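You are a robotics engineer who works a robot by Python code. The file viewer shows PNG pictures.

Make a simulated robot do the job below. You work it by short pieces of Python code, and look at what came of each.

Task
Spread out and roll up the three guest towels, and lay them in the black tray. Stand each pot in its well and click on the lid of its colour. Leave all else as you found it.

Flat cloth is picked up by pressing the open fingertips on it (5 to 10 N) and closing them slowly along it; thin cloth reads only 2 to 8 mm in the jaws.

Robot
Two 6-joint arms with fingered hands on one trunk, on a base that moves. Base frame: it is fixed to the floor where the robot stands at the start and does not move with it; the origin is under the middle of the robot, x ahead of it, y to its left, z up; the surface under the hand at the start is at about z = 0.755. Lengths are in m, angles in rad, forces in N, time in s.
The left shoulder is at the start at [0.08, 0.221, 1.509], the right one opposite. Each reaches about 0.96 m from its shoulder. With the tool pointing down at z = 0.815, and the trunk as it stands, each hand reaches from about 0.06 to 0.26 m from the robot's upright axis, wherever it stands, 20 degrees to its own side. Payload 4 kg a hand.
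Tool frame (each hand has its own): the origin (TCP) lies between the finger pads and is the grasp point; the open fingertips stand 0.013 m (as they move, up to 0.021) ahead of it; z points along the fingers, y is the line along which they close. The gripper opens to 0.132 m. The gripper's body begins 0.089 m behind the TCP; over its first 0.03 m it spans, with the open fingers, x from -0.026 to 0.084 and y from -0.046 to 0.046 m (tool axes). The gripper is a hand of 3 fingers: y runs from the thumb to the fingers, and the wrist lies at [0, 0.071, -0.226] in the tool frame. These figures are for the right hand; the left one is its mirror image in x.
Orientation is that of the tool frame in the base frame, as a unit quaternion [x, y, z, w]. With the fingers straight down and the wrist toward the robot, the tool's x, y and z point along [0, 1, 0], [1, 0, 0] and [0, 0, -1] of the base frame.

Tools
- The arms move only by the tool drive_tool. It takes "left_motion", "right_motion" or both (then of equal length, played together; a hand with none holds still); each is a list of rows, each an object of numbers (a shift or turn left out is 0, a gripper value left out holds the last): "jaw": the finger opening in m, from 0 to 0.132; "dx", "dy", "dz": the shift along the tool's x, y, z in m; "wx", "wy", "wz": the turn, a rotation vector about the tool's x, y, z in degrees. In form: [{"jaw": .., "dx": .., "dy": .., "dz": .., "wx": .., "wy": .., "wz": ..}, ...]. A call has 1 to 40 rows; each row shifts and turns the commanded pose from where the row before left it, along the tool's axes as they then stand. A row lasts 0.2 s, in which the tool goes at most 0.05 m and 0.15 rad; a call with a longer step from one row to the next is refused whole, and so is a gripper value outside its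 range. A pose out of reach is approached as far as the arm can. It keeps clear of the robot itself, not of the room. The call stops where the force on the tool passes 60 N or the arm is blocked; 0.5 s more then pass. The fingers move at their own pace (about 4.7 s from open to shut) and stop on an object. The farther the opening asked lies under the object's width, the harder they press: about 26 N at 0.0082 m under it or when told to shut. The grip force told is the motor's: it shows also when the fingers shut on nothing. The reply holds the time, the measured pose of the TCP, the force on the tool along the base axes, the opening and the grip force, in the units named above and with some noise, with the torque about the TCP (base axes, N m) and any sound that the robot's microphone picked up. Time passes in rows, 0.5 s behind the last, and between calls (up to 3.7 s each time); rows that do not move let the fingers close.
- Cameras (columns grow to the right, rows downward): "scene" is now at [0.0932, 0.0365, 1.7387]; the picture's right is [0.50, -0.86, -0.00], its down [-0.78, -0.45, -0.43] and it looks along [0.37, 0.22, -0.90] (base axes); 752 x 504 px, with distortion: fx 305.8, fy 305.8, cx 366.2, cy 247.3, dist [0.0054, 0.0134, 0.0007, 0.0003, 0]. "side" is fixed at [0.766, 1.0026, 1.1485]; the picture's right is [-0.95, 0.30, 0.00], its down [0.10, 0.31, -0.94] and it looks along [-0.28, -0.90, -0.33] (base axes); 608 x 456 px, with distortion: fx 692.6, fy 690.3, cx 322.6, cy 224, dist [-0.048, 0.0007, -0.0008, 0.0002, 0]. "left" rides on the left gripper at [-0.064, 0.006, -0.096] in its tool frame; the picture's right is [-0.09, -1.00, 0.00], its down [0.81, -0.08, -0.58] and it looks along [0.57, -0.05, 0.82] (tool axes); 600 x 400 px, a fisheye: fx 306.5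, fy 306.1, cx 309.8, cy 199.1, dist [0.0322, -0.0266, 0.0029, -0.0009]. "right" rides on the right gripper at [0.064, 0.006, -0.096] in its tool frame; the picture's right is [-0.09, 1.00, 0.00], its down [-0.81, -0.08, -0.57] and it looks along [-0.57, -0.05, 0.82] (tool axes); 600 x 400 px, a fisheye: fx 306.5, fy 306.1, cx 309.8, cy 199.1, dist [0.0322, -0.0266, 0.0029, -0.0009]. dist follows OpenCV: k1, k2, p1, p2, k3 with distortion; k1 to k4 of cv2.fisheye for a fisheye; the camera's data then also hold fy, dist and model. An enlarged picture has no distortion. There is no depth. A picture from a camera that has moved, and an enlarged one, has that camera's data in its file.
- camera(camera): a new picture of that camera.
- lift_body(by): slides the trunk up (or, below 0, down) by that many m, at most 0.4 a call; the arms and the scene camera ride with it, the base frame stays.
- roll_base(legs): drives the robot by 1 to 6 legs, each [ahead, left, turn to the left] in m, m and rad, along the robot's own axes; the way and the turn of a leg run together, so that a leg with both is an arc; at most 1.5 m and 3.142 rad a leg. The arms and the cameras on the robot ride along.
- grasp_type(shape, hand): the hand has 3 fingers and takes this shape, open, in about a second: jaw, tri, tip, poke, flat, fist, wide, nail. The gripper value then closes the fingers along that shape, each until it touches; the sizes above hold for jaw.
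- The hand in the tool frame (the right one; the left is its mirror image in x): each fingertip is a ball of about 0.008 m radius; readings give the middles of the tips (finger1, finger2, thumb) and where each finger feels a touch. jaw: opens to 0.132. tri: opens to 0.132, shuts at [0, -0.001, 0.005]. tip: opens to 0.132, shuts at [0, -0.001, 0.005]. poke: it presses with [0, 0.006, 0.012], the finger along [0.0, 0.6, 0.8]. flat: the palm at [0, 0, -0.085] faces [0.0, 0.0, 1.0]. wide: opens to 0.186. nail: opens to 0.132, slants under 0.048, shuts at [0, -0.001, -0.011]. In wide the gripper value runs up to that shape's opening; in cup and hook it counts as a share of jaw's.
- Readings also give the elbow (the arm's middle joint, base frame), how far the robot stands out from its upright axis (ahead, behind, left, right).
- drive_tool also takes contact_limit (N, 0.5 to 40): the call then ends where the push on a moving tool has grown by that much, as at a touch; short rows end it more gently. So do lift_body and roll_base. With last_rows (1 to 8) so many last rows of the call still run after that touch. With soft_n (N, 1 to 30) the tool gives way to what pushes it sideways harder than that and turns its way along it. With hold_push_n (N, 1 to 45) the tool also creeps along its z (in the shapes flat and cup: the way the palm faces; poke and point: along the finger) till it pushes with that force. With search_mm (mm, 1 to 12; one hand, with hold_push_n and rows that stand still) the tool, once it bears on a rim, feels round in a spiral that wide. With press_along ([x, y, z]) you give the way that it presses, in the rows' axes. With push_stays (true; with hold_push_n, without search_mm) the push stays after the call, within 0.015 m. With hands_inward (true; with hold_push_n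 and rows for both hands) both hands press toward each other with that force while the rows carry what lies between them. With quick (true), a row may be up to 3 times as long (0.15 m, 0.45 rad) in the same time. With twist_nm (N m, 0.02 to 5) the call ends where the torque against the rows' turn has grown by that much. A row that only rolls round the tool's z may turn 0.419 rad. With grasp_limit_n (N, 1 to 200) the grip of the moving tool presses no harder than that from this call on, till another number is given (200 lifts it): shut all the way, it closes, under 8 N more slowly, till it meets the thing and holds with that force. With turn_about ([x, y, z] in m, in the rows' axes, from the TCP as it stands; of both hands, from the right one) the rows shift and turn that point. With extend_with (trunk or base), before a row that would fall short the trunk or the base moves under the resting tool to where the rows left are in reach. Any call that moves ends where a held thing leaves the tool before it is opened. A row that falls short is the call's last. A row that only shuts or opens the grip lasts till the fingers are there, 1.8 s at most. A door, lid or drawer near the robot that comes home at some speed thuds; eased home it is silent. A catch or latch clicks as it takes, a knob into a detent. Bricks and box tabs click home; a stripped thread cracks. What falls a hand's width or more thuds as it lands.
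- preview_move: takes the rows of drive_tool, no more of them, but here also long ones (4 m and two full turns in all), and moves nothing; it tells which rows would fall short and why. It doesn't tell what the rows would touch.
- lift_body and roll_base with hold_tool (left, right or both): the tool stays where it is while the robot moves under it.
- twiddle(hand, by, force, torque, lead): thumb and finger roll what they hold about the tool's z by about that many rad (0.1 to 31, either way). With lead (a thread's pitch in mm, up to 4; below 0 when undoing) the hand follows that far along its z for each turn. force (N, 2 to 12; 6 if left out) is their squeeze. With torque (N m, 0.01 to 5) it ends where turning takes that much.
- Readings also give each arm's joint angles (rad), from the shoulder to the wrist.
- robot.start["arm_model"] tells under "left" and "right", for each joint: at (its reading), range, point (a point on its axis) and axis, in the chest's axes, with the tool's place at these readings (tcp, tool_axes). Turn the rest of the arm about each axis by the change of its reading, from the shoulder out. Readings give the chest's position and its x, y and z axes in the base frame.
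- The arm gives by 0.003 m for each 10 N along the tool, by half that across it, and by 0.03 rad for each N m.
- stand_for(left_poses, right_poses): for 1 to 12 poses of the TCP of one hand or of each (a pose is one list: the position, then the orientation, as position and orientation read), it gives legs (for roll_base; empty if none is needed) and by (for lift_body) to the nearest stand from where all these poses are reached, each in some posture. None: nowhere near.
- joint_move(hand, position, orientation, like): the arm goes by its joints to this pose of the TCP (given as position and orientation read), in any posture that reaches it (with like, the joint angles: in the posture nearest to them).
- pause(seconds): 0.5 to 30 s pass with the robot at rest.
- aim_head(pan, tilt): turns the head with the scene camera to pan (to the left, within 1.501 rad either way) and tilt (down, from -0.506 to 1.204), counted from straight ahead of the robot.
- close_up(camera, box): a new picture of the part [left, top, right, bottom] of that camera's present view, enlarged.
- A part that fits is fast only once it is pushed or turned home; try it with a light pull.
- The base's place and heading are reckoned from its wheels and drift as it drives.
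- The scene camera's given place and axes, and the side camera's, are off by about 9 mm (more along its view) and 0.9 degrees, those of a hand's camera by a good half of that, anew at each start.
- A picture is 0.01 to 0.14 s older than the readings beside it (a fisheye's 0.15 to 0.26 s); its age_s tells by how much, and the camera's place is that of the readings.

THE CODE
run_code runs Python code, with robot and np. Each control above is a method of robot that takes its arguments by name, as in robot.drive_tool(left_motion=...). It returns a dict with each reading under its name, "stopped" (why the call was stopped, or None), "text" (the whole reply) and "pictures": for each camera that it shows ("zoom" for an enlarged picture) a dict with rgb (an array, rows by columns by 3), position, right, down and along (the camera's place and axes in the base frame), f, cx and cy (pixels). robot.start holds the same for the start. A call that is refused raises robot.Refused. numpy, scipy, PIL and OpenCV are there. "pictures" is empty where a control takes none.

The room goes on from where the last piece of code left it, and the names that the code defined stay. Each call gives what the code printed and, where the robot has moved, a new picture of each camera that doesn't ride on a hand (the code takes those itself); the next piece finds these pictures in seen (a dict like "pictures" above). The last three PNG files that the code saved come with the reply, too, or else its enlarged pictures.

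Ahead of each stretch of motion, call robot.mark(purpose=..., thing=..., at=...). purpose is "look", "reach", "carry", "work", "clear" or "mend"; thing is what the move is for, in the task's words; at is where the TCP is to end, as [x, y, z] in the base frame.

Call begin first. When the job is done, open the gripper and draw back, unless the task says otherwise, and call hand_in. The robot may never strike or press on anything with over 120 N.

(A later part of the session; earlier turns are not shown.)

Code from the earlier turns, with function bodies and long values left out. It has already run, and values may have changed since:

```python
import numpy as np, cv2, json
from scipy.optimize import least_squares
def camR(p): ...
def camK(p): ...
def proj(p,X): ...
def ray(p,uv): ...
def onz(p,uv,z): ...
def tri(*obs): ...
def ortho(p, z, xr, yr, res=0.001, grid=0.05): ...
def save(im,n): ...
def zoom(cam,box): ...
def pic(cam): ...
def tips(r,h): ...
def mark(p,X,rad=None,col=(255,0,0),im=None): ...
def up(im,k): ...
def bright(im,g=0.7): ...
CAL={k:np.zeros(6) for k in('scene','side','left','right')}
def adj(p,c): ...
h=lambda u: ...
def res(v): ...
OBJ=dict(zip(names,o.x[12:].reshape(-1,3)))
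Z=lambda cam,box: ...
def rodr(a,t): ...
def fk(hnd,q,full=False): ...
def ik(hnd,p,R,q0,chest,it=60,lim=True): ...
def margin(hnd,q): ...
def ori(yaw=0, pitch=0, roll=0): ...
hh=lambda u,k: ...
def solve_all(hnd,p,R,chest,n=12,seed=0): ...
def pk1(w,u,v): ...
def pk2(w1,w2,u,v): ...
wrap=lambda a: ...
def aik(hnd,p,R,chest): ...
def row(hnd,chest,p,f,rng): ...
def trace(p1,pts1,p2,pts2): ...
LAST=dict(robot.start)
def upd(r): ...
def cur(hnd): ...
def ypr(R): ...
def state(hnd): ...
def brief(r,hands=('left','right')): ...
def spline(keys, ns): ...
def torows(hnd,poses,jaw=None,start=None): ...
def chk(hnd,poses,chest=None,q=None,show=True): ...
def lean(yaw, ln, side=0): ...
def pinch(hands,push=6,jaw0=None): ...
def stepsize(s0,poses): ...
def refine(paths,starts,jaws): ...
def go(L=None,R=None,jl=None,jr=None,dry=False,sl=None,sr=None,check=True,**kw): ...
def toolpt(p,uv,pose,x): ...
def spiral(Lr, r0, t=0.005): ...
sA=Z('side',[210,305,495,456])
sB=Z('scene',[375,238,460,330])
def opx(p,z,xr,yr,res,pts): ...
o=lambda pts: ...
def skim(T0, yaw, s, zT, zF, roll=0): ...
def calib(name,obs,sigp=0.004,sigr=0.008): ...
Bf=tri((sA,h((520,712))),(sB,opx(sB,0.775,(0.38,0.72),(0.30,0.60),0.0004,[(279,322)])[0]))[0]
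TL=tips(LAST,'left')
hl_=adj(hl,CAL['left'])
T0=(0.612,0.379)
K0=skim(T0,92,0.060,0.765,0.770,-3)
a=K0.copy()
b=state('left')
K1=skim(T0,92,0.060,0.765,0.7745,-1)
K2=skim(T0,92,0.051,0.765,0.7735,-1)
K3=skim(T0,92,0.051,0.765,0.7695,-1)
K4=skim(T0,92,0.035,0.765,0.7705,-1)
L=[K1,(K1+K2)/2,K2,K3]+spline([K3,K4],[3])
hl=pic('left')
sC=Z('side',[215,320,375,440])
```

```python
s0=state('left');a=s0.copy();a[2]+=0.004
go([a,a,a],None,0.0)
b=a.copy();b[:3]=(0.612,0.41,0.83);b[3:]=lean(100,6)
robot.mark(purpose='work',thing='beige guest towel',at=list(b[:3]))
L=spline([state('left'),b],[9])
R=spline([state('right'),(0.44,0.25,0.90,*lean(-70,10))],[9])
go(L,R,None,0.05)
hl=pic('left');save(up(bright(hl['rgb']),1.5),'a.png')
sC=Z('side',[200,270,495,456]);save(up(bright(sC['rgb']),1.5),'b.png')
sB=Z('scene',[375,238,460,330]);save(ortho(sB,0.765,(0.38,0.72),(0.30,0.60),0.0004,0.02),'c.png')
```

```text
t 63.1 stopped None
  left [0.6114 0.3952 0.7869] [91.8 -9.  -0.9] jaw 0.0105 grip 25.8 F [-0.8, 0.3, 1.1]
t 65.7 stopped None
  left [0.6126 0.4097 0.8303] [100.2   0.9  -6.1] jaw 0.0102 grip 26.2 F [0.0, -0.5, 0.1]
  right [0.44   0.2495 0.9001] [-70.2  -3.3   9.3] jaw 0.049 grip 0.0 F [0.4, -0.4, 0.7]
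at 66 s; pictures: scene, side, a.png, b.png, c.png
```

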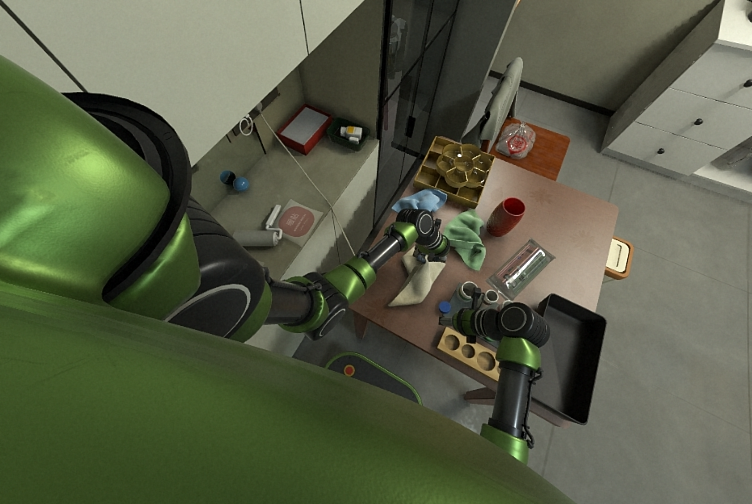

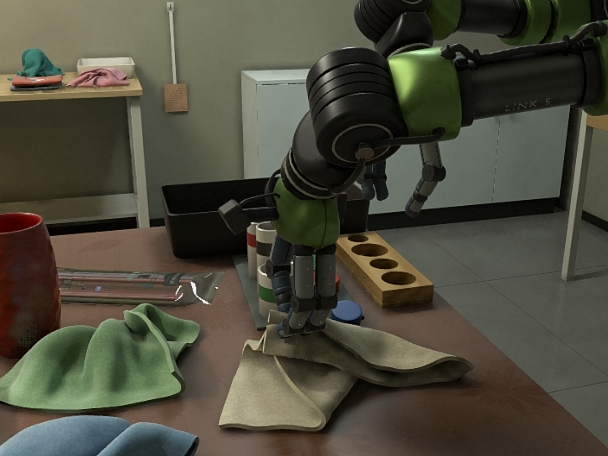

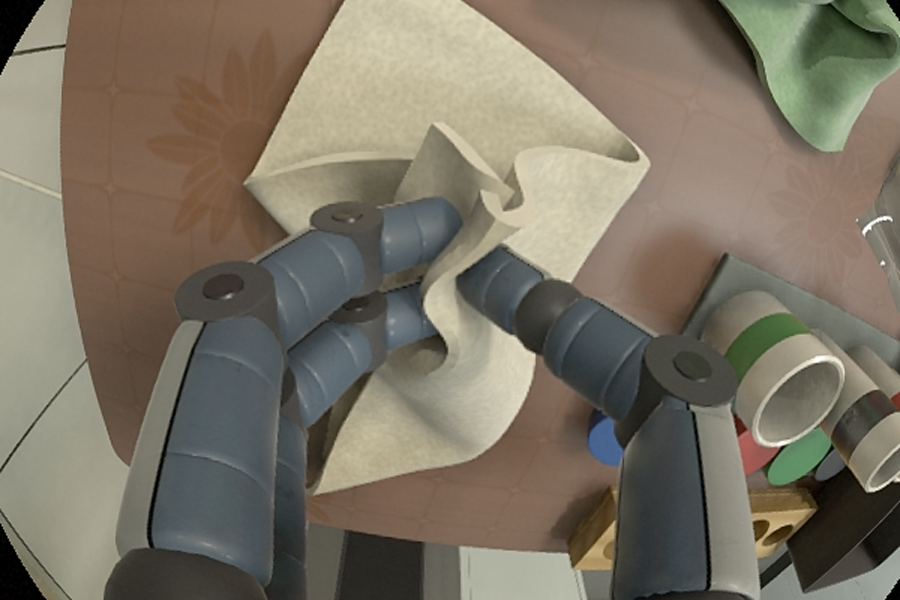

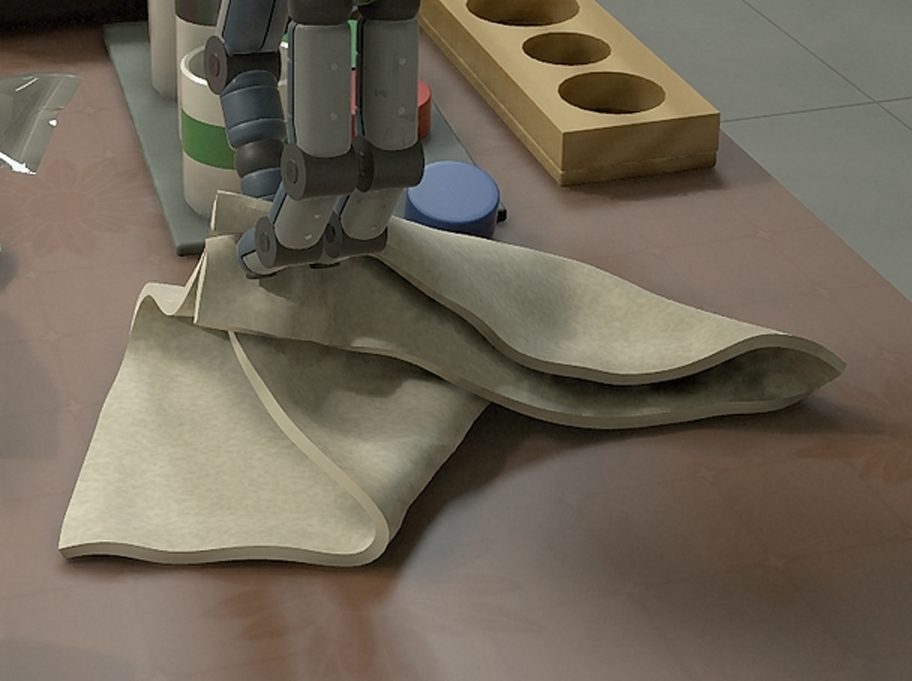

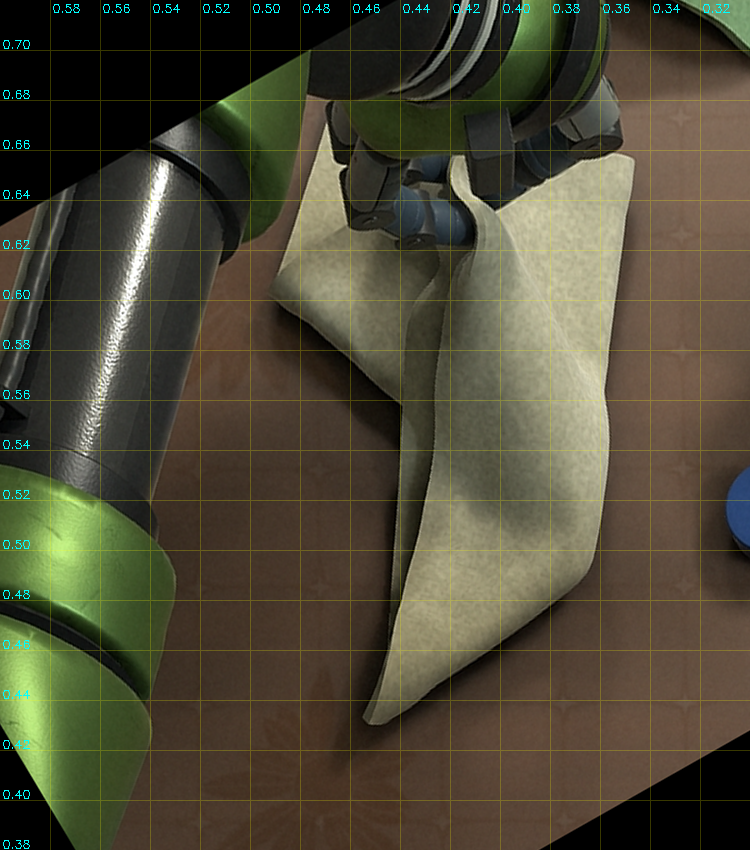

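```python
robot.mark(purpose='mend',thing='beige guest towel',at=[0.615,0.392,0.825])
s0=state('left');a=s0.copy();a[:3]=(0.615,0.392,0.823)
go(spline([s0,a],[2])+[a],None,[None,None,0.018])
hl=pic('left');save(up(bright(hl['rgb']),1.5),'a.png')
sC=Z('side',[200,270,400,440]);save(up(bright(sC['rgb']),1.5),'b.png')
```

```text
t 67.3 stopped None
  left [0.6143 0.3923 0.823 ] [100.2   0.9  -6.1] jaw 0.0186 grip 0.1 F [0.3, -0.4, 1.0]
at 68 s; pictures: scene, side, a.png, b.png
```

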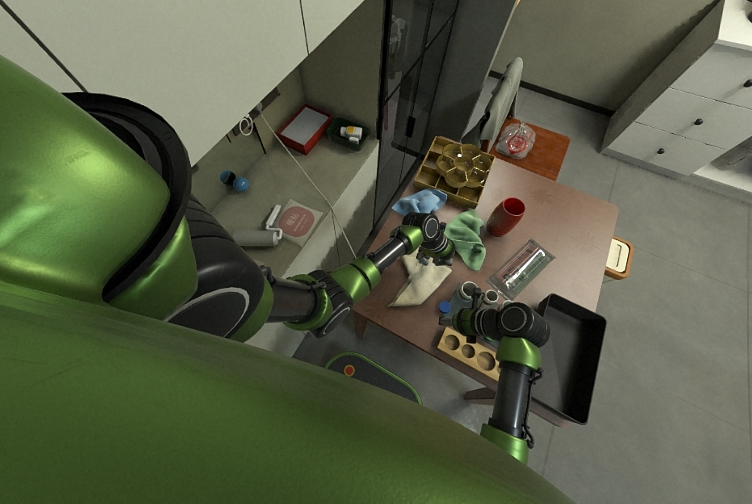

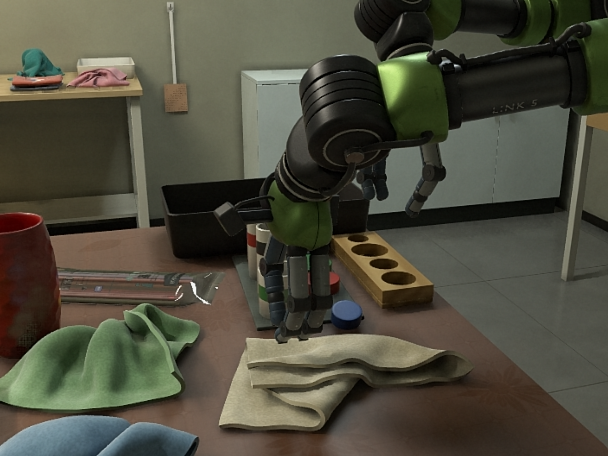

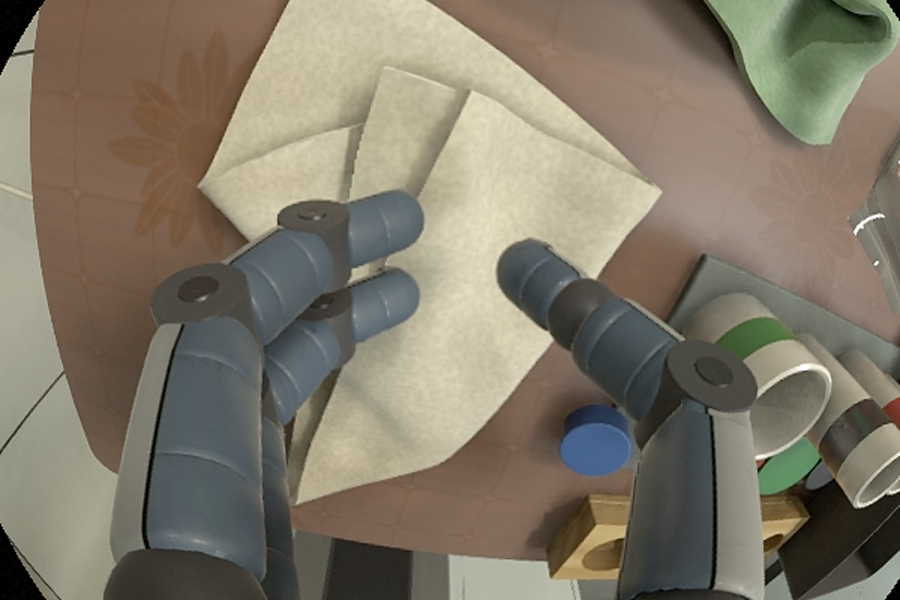

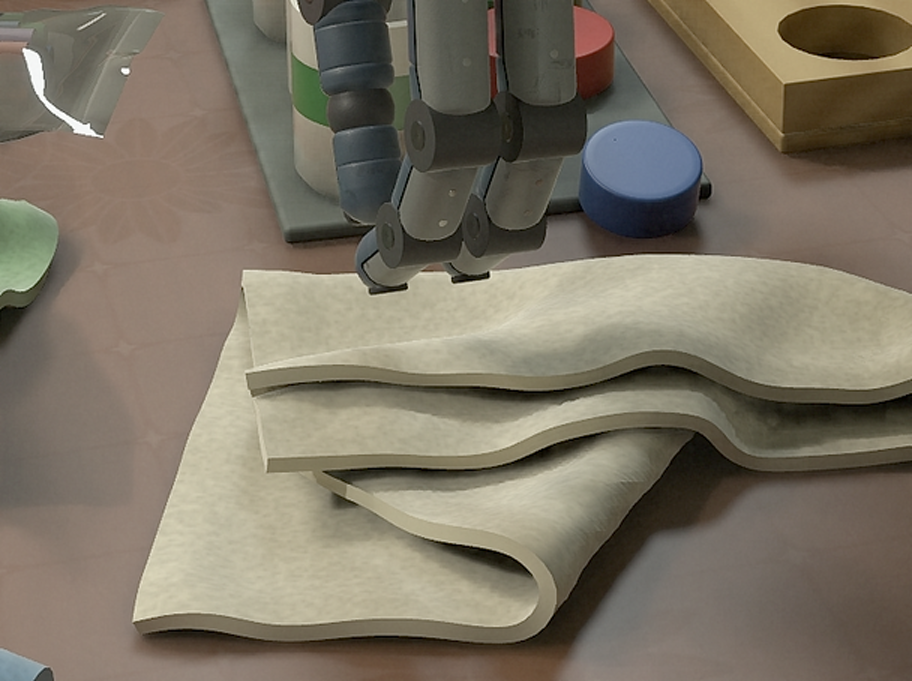

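```python
for n,a,b in[('D',(247,374),(469,90)),('B',(267,459),(386,67)),('fold',(244,272),(660,190))]:
    print(n,tri((sC,hh(a,1.5)),(hl,hh(b,1.5))))
print(trace(sC,[hh(u,1.5) for u in[(350,366),(450,372),(560,372),(660,351)]],hl,[hh(u,1.5) for u in[(469,90),(425,190),(385,270),(340,370),(300,495)]]))
print(trace(sC,[hh(u,1.5) for u in[(350,457),(450,457),(560,425),(660,412)]],hl,[hh(u,1.5) for u in[(386,67),(365,125),(352,200),(325,300),(295,420)]]))
print('lid',tri((sC,hh((642,162),1.5)),(hl,hh((600,440),1.5))),OBJ['lB'])
sB=Z('scene',[375,238,460,330]);save(ortho(sB,0.775,(0.38,0.72),(0.30,0.60),0.0004,0.02),'c.png')
```

```text
D (array([0.6591, 0.4013, 0.7862]), [0.00012236983494000702, 0.00012236983494005345])
B (array([0.6595, 0.4276, 0.7774]), [0.00012072999251504567, 0.00012072999251513848])
fold (array([0.6458, 0.3255, 0.7738]), [0.0004903171442319074, 0.0004903171442319506])
[[0.6331 0.405  0.7863]
 [0.6078 0.4098 0.7831]
 [0.58   0.4155 0.7817]
 [0.5548 0.4211 0.7868]]
[[0.6391 0.4301 0.7758]
 [0.6135 0.4301 0.7712]
 [0.5852 0.4319 0.7765]
 [0.5594 0.4344 0.7773]]
lid (array([0.5172, 0.2909, 0.7708]), [0.003609721492821885, 0.0036097214928219484]) [0.5156 0.2929 0.7755]
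at 68 s; pictures: c.png
```

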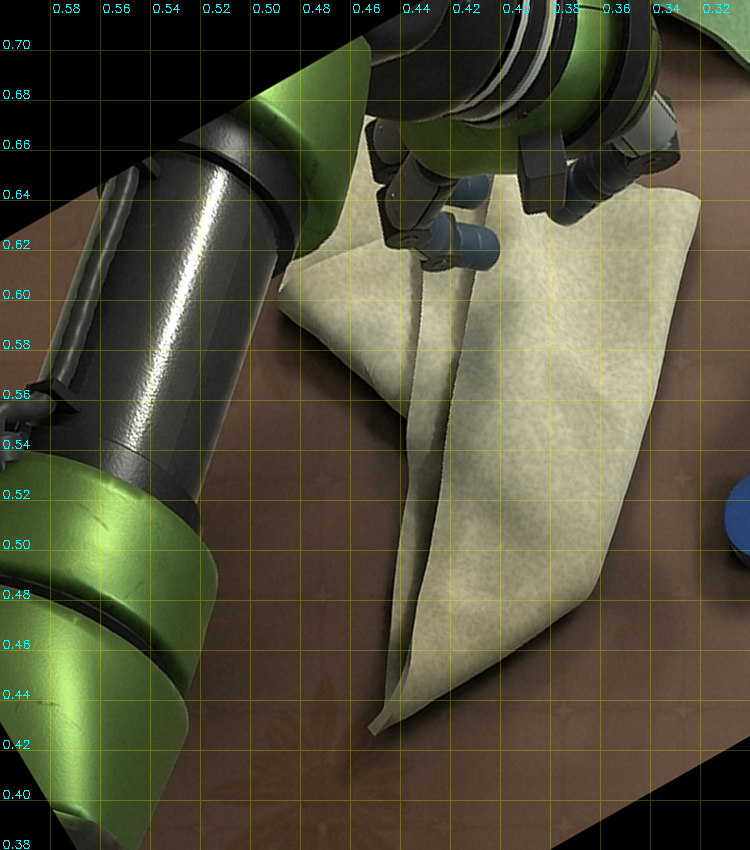

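```python
T0=(0.612,0.349)
K0=skim(T0,80,0.073,0.765,0.7715,-2)
a=K0.copy();a[2]+=0.018
robot.mark(purpose='mend',thing='beige guest towel',at=list(K0[:3]))
go(spline([state('left'),a,K0],[6,3]),None,0.056)
Ks=[K0,skim(T0,80,0.056,0.765,0.7725,-1),skim(T0,80,0.040,0.765,0.7735,0),skim(T0,80,0.027,0.767,0.7735,0),skim(T0,80,0.02,0.770,0.7745,0)]
L=spline([state('left')]+Ks[1:],[3,3,2,2]);L+=[L[-1]]*3
go(L,None,0.0);print(LAST['left_fingertips'])
hl=pic('left');save(up(bright(hl['rgb']),1.5),'a.png')
sC=Z('side',[200,270,400,440]);save(up(bright(sC['rgb']),1.5),'b.png')
```

```text
t 69.8 stopped None
  left [0.6177 0.3843 0.7834] [79.7 -5.  -1.9] jaw 0.0552 grip 0.0 F [-0.4, 0.3, 0.8]
t 72.6 stopped None
  left [0.6141 0.3576 0.7866] [ 80.3 -13.1   0.3] jaw 0.0 grip 26.4 F [-0.8, 0.2, 0.9]
[[-0.0118, 0.008, 0.0054], [0.0119, 0.0096, 0.0062], [0.0002, -0.0055, 0.0047]]
at 73 s; pictures: scene, side, a.png, b.png
```

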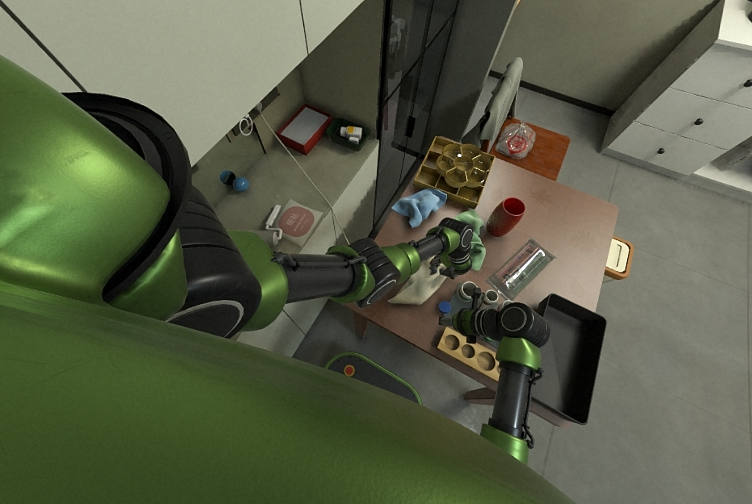

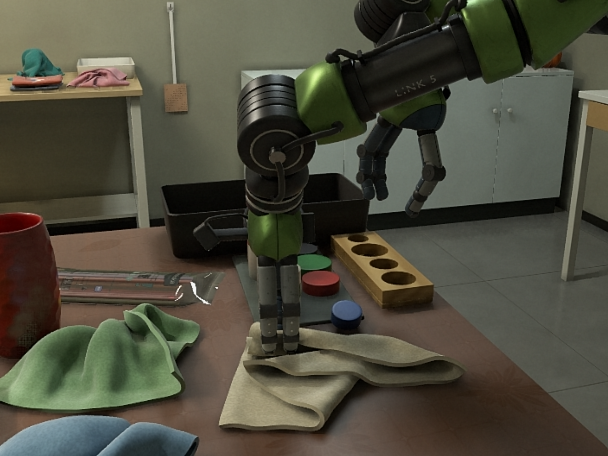

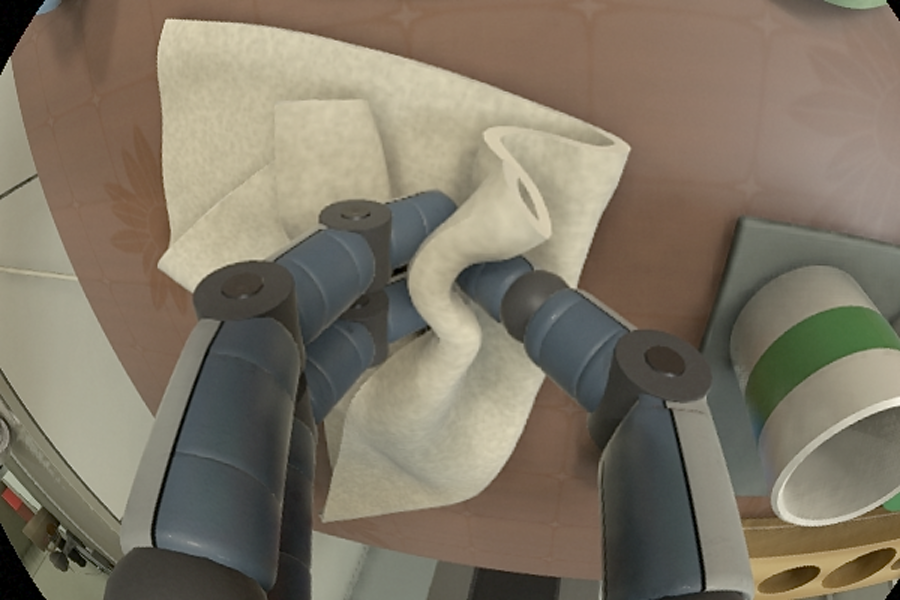

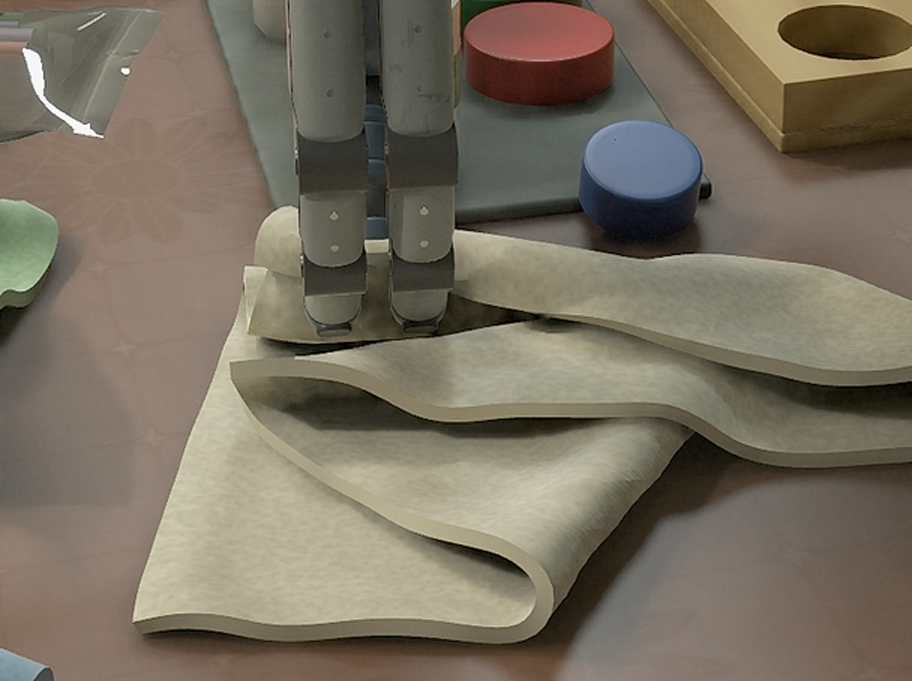

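```python
robot.mark(purpose='reach',thing='beige guest towel',at=[0.465,0.43,0.80])
L=spline([state('left'),(0.612,0.37,0.812,*lean(85,3,-5)),(0.615,0.425,0.835,*lean(100,3,10))],[3,5])
R=spline([state('right'),(0.44,0.30,0.885,*lean(-78,8)),(0.445,0.385,0.84,*lean(-90,6))],[3,5])
go(L,R,None,0.045)
hr=pic('right');save(up(bright(hr['rgb']),1.5),'a.png')
sC=Z('side',[200,270,500,456]);save(up(bright(sC['rgb']),1.5),'b.png')
sB=Z('scene',[375,238,460,330]);save(ortho(sB,0.765,(0.38,0.72),(0.30,0.60),0.0004,0.02),'c.png')
```

```text
t 74.8 stopped None
  left [0.6153 0.4253 0.8352] [100.1  10.6  -1.4] jaw 0.0 grip 25.6 F [0.8, -0.6, -0.8]
  right [0.4456 0.3862 0.8398] [-90.2  -0.3   6.2] jaw 0.045 grip 0.0 F [0.3, 0.2, 0.3]
at 75 s; pictures: scene, side, a.png, b.png, c.png
```

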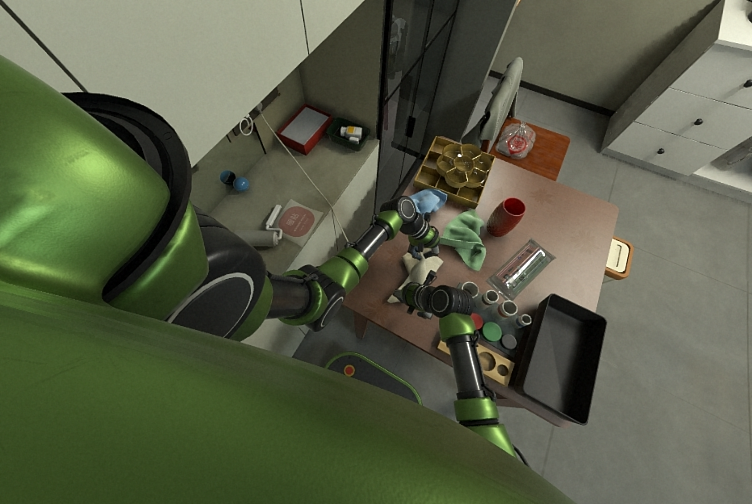

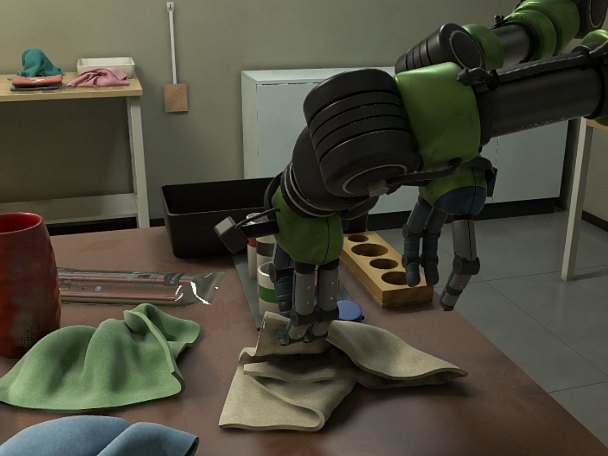

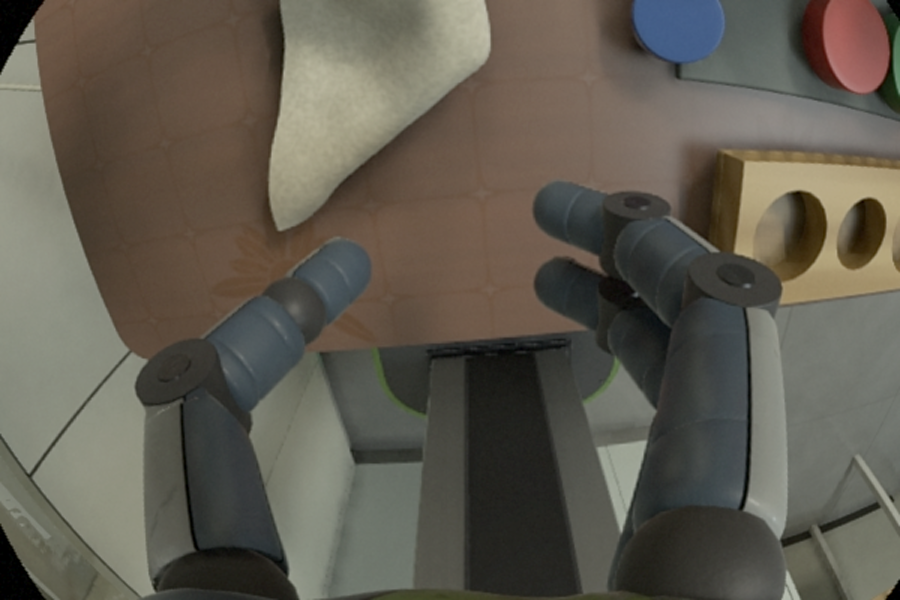

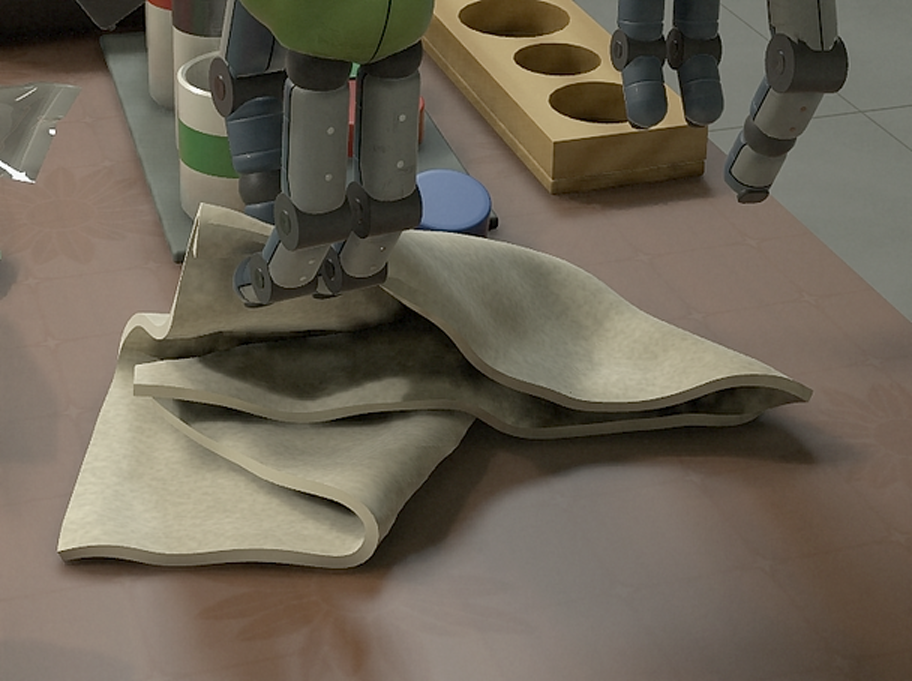

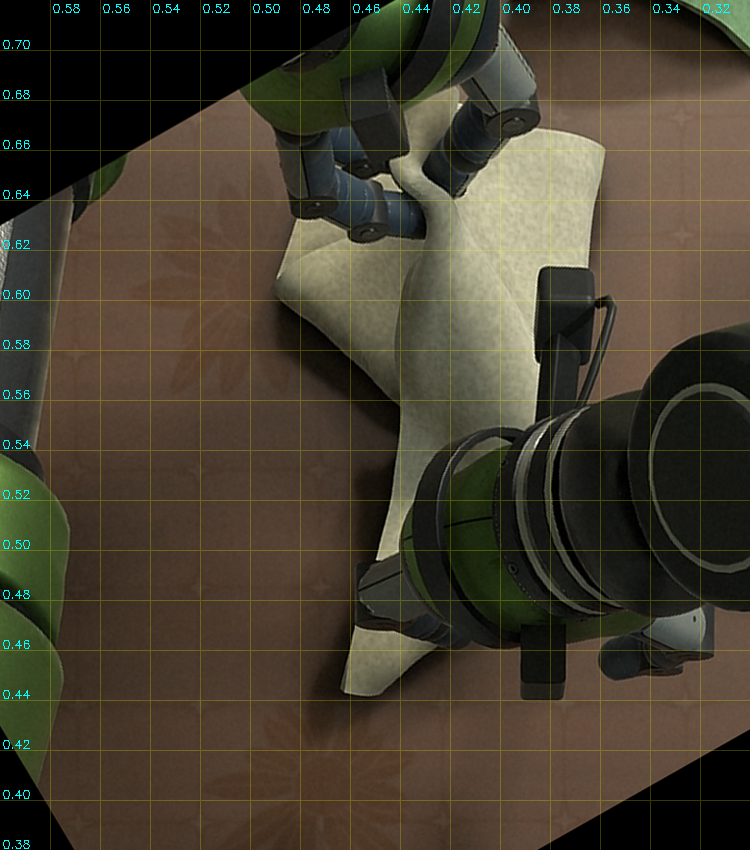

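```python
robot.mark(purpose='reach',thing='beige guest towel',at=[0.472,0.434,0.772])
R=spline([state('right'),(0.468,0.43,0.80,*lean(-103,2)),(0.472,0.434,0.773,*lean(-105,0))],[4,3])
go(None,R,None,0.05)
r=upd(robot.drive_tool(right_motion=[{'dz':0.0},{'dz':0.0},{'jaw':0.0},{'dz':0.0}],hold_push_n=3));brief(r,['right']);print(r['right_fingertips'])
hr=pic('right');save(up(bright(hr['rgb']),1.5),'a.png')
sC=Z('side',[380,290,520,410]);save(up(bright(sC['rgb']),1.2),'b.png')
L=spline([state('left'),(0.605,0.51,0.93,*lean(122,15,5)),(0.61,0.54,1.035,*lean(138,25,0))],[6,5])
R=spline([state('right'),(0.495,0.385,0.92,*lean(-75,18)),(0.61,0.37,1.035,*lean(-45,36))],[6,5])
go(L,R,dry=True)
```

```text
t 76.6 stopped None
  right [0.4715 0.4343 0.773 ] [-104.6    0.     0.2] jaw 0.0505 grip 0.1 F [0.0, 0.0, 0.8]
t 80.4 stopped None
  right [0.4718 0.4335 0.7707] [-104.6    0.     0.2] jaw 0.0 grip 25.4 F [0.2, -0.2, 1.3]
[[0.012, 0.0091, 0.0047], [-0.0125, 0.0044, 0.0051], [-0.0003, -0.0081, 0.0035]]
left margin,row,joint (np.float64(0.49), 10, 2) max step 0.11 end q [ 0.02 -0.15  2.07  0.56 -1.02  2.21]
right margin,row,joint (np.float64(0.32), 10, 4) max step 0.14 end q [-0.46  0.12  1.87  0.38 -1.68  1.2 ]
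11 rows; every row is in reach
left fingertips at the last pose, as now bent (base frame): [[0.615, 0.554, 1.031], [0.599, 0.537, 1.023], [0.614, 0.537, 1.032]]
right fingertips at the last pose, as now bent (base frame): [[0.625, 0.371, 1.038], [0.609, 0.358, 1.026], [0.608, 0.375, 1.028]]
at 80 s; pictures: scene, side, a.png, b.png
```

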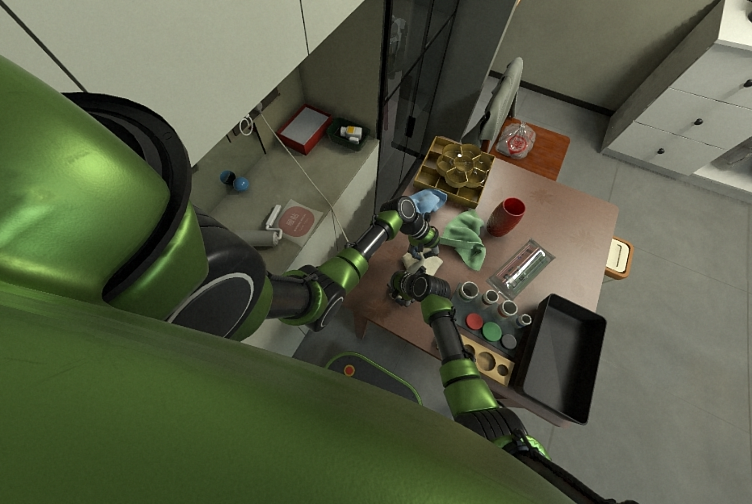

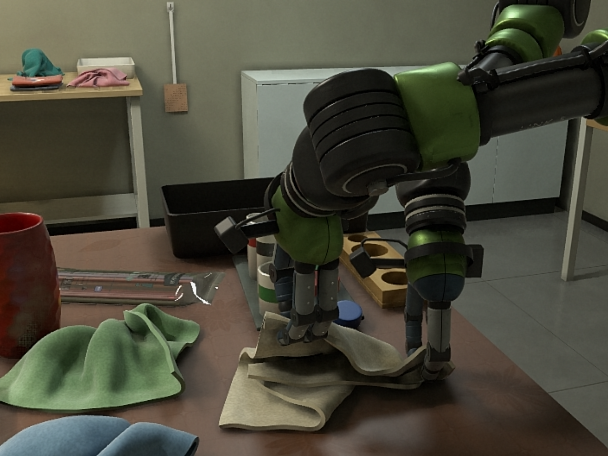

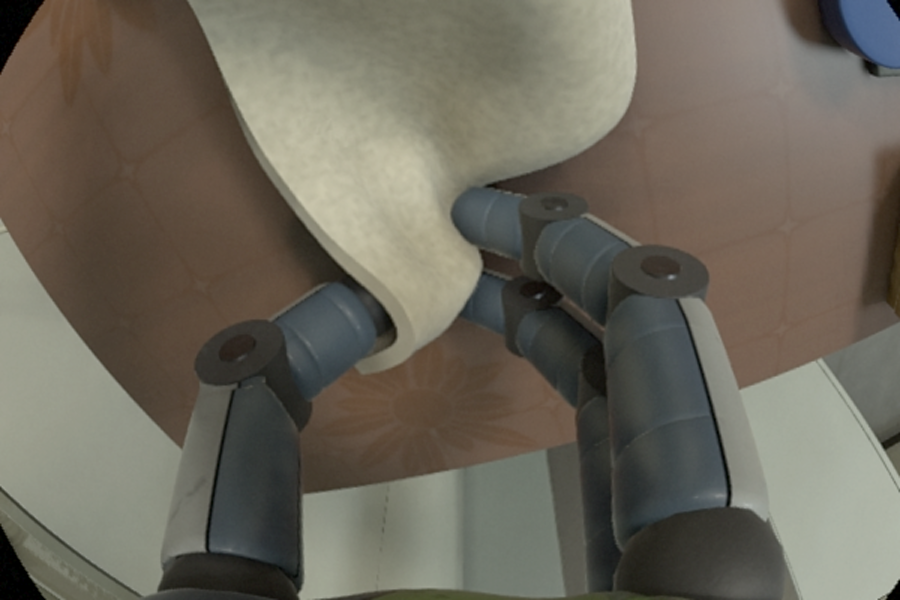

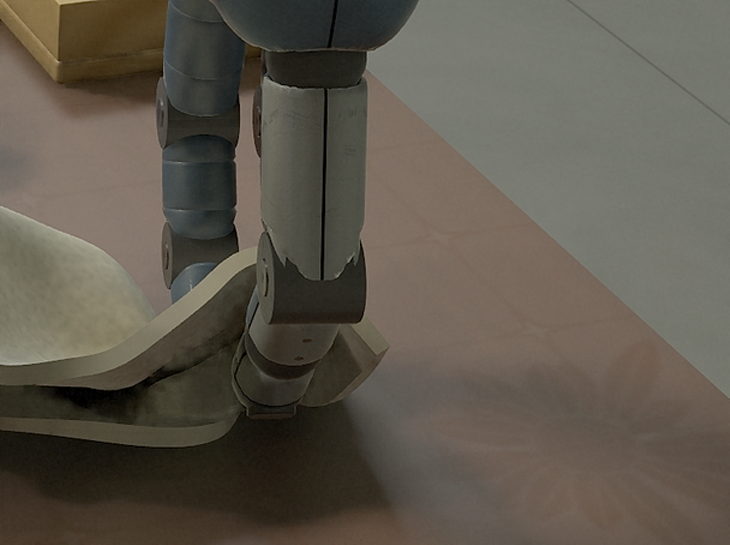

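```python
robot.mark(purpose='work',thing='beige guest towel',at=[0.61,0.37,1.035])
go(L,R)
sC=Z('side',[150,50,480,440]);save(up(bright(sC['rgb']),1.2),'b.png')
sB=Z('scene',[360,190,480,300]);save(up(bright(sB['rgb']),1.2),'c.png')
```

```text
t 83.4 stopped None
  left [0.6102 0.5401 1.0352] [134.9  18.3 -17.1] jaw 0.0 grip 25.9 F [0.1, -0.6, 0.4]
  right [0.6103 0.369  1.0335] [-51.3 -24.3  26.7] jaw 0.0 grip 26.0 F [-0.4, 1.0, -0.3]
at 85 s; pictures: scene, side, b.png, c.png
```

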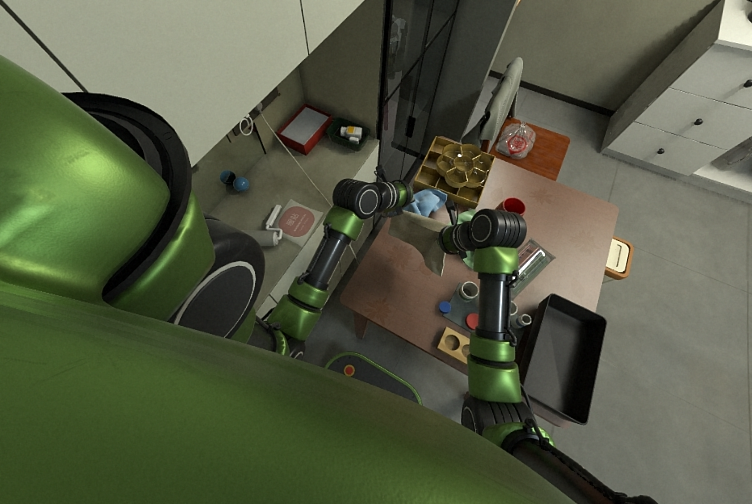

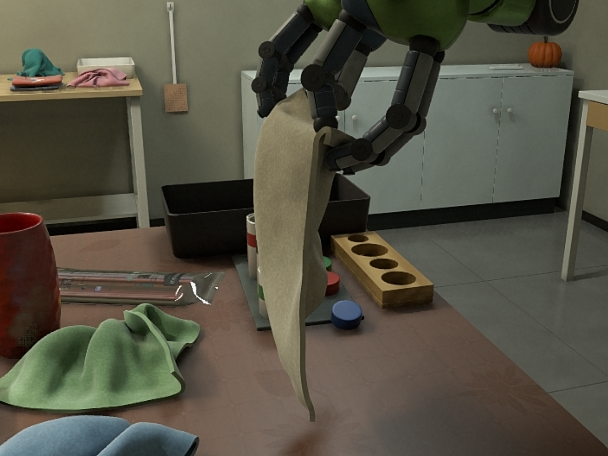

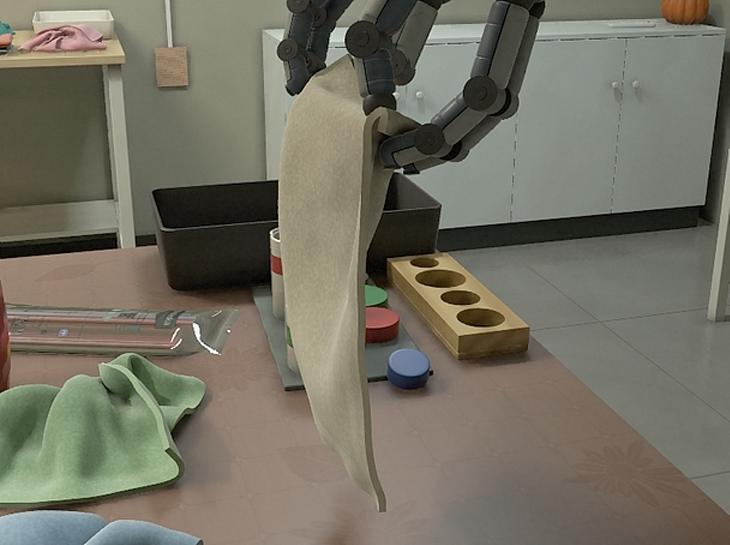

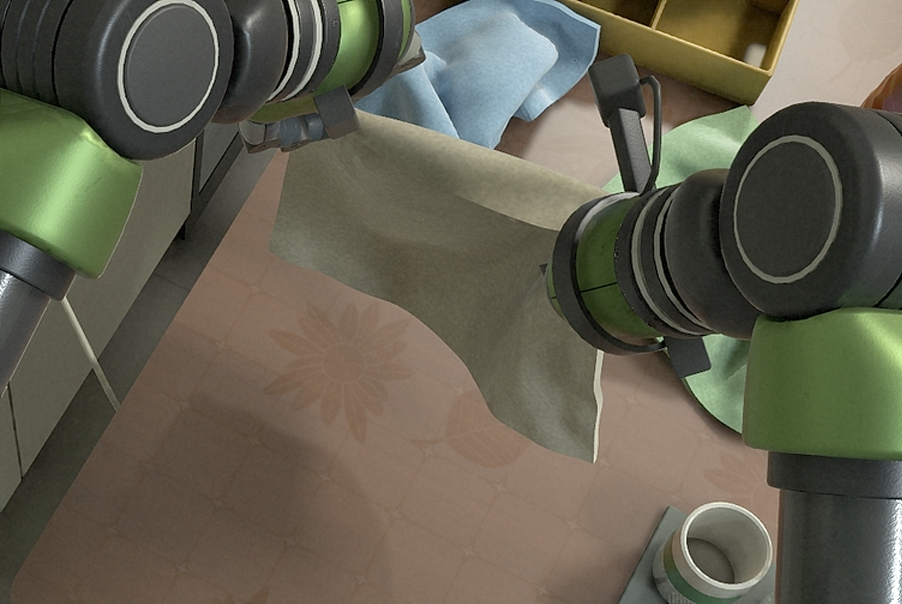

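```python
print(tri((sB,hh((271,250),1.2)),(sC,hh((383,510),1.2))))
print([onz(sB,hh((594,462),1.2),z) for z in(0.78,0.80,0.82)])
print([proj(sC,onz(sB,hh((594,462),1.2),z))*1.2 for z in(0.78,0.80,0.82)])
hl=pic('left');hr=pic('right');save(up(bright(np.vstack([hl['rgb'],hr['rgb']])),1.0),'a.png')
```

```text
(array([0.625 , 0.5633, 0.825 ]), [0.00026164947811675536, 0.00026164947811668196])
[array([0.6164, 0.3329, 0.78  ]), array([0.607 , 0.3341, 0.8   ]), array([0.5975, 0.3354, 0.82  ])]
[array([306.7729, 393.9523]), array([318.1734, 370.7771]), array([329.7251, 347.2946])]
at 88 s; pictures: a.png
```

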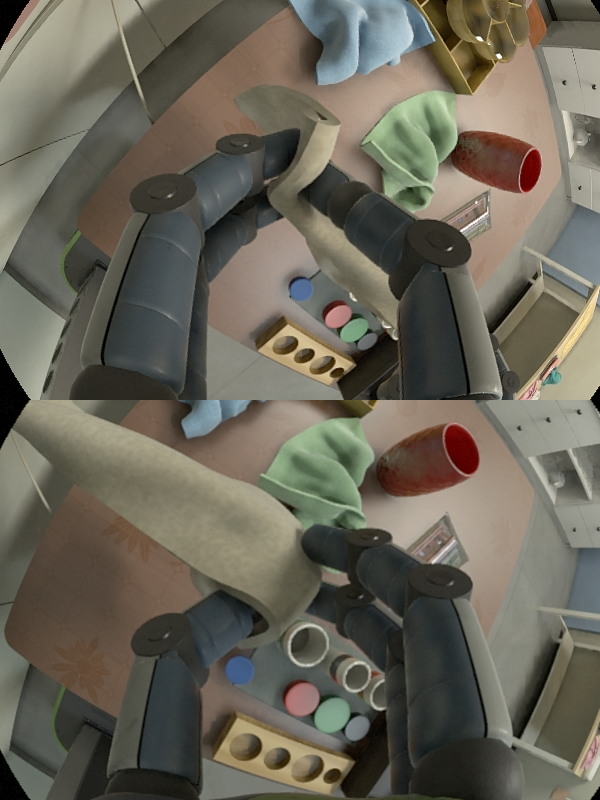

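```python
robot.mark(purpose='work',thing='beige guest towel',at=[0.415,0.378,0.782])
L=spline([state('left'),(0.648,0.551,0.98,*lean(140,25)),(0.625,0.552,0.957,*lean(140,24)),(0.535,0.552,0.87,*lean(142,16)),(0.437,0.552,0.785,*lean(145,8))],[3,2,5,6])
R=spline([state('right'),(0.655,0.38,0.98,*lean(-45,32)),(0.625,0.379,0.955,*lean(-45,30)),(0.522,0.379,0.865,*lean(-42,20)),(0.415,0.379,0.782,*lean(-38,8))],[3,2,5,6])
go(L,R)
sC=Z('side',[220,270,560,456]);save(up(bright(sC['rgb']),1.5),'b.png')
sB=Z('scene',[345,225,470,335]);save(ortho(sB,0.761,(0.34,0.72),(0.28,0.64),0.0005,0.02),'c.png')
```

```text
t 91.3 stopped None
  left [0.437  0.552  0.7839] [144.8   6.7  -4.9] jaw 0.0 grip 25.7 F [0.4, -0.4, 1.2]
  right [0.4159 0.3793 0.7808] [-38.1  -6.3   5.1] jaw 0.0 grip 26.8 F [0.8, 0.3, 0.5]
at 91 s; pictures: scene, side, b.png, c.png
```

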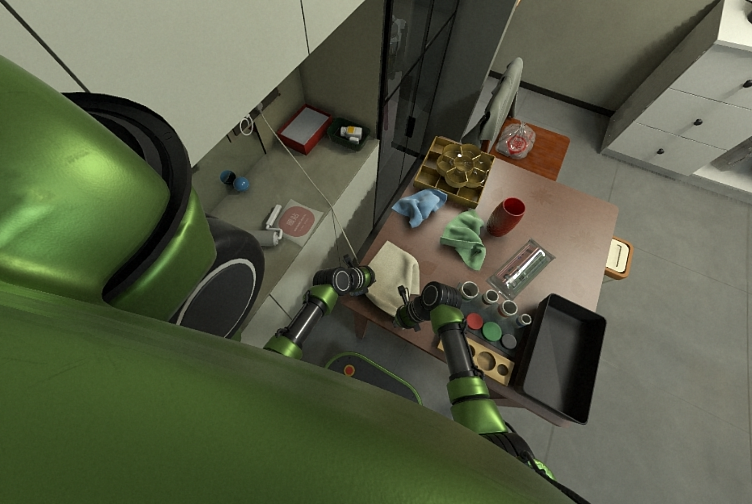

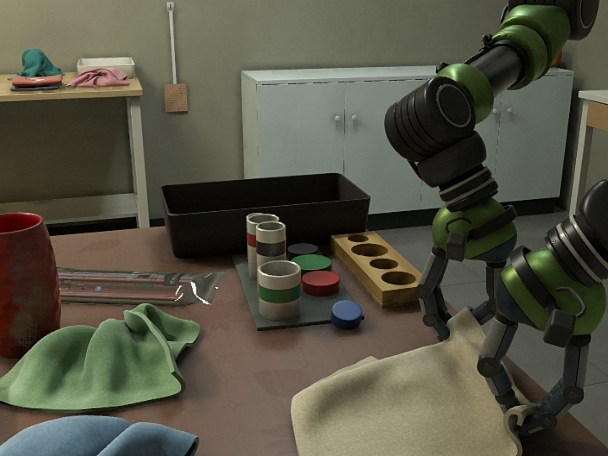

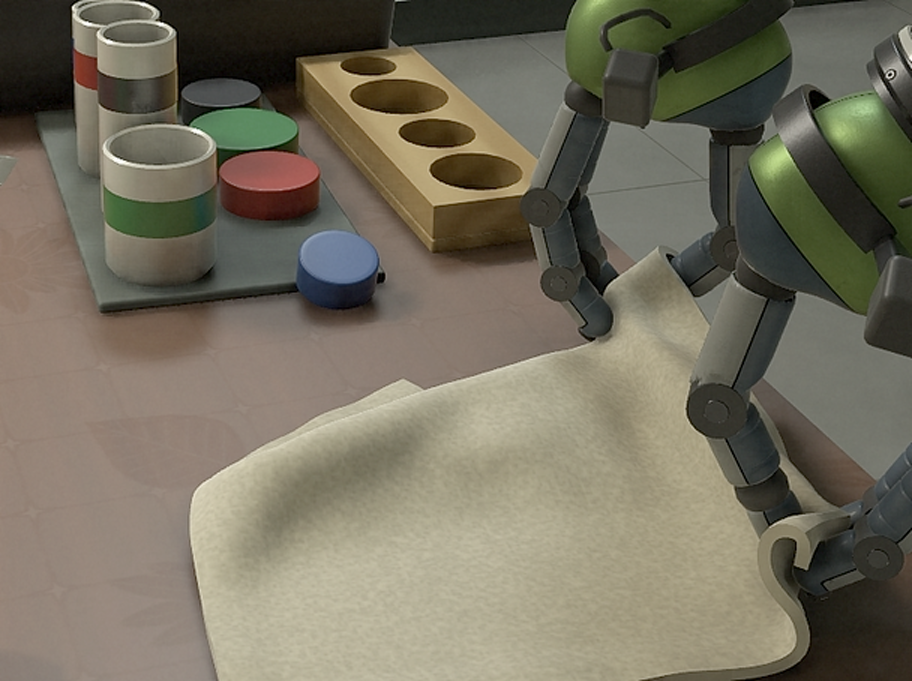

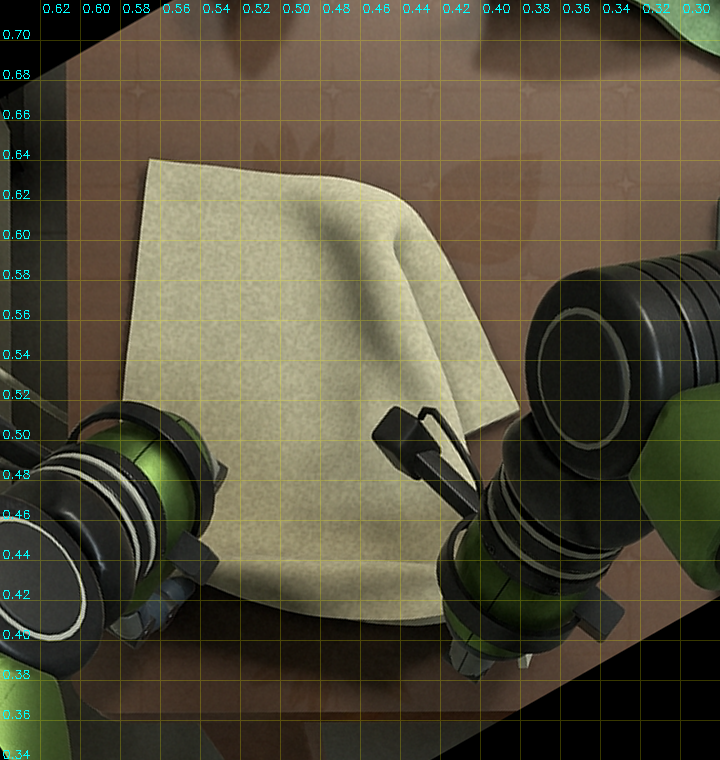

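```python
robot.mark(purpose='clear',thing='beige guest towel',at=[0.41,0.36,0.83])
s0=state('right');a=s0.copy();a[:3]+=(-0.012,-0.012,0.0);b=s0.copy();b[:3]+=(-0.015,-0.018,0.045)
R=[s0]+spline([s0,a,b],[3,3])
go(None,R,None,0.065)
robot.mark(purpose='mend',thing='beige guest towel',at=[0.535,0.398,0.775])
R=spline([state('right'),(0.50,0.375,0.84,*lean(-55,6,-8)),(0.533,0.394,0.80,*lean(-62,4,-12))],[5,4])
go(None,R,None,[0.065]*2+[0.004]*7)
sC=Z('side',[220,270,560,456]);save(up(bright(sC['rgb']),1.5),'b.png')
hr=pic('right');save(up(bright(hr['rgb']),1.5),'a.png')
sB=Z('scene',[345,225,470,335]);save(ortho(sB,0.761,(0.34,0.72),(0.28,0.64),0.0005,0.02),'c.png')
```

```text
t 94.1 stopped None
  right [0.4013 0.3609 0.8266] [-38.1  -6.4   5.2] jaw 0.0648 grip 0.1 F [0.3, 0.4, -0.1]
t 96.6 stopped None
  right [0.5324 0.3938 0.7994] [-61.8   8.8   9.1] jaw 0.0136 grip 0.1 F [0.2, 0.0, 0.2]
at 97 s; pictures: scene, side, b.png, a.png, c.png
```

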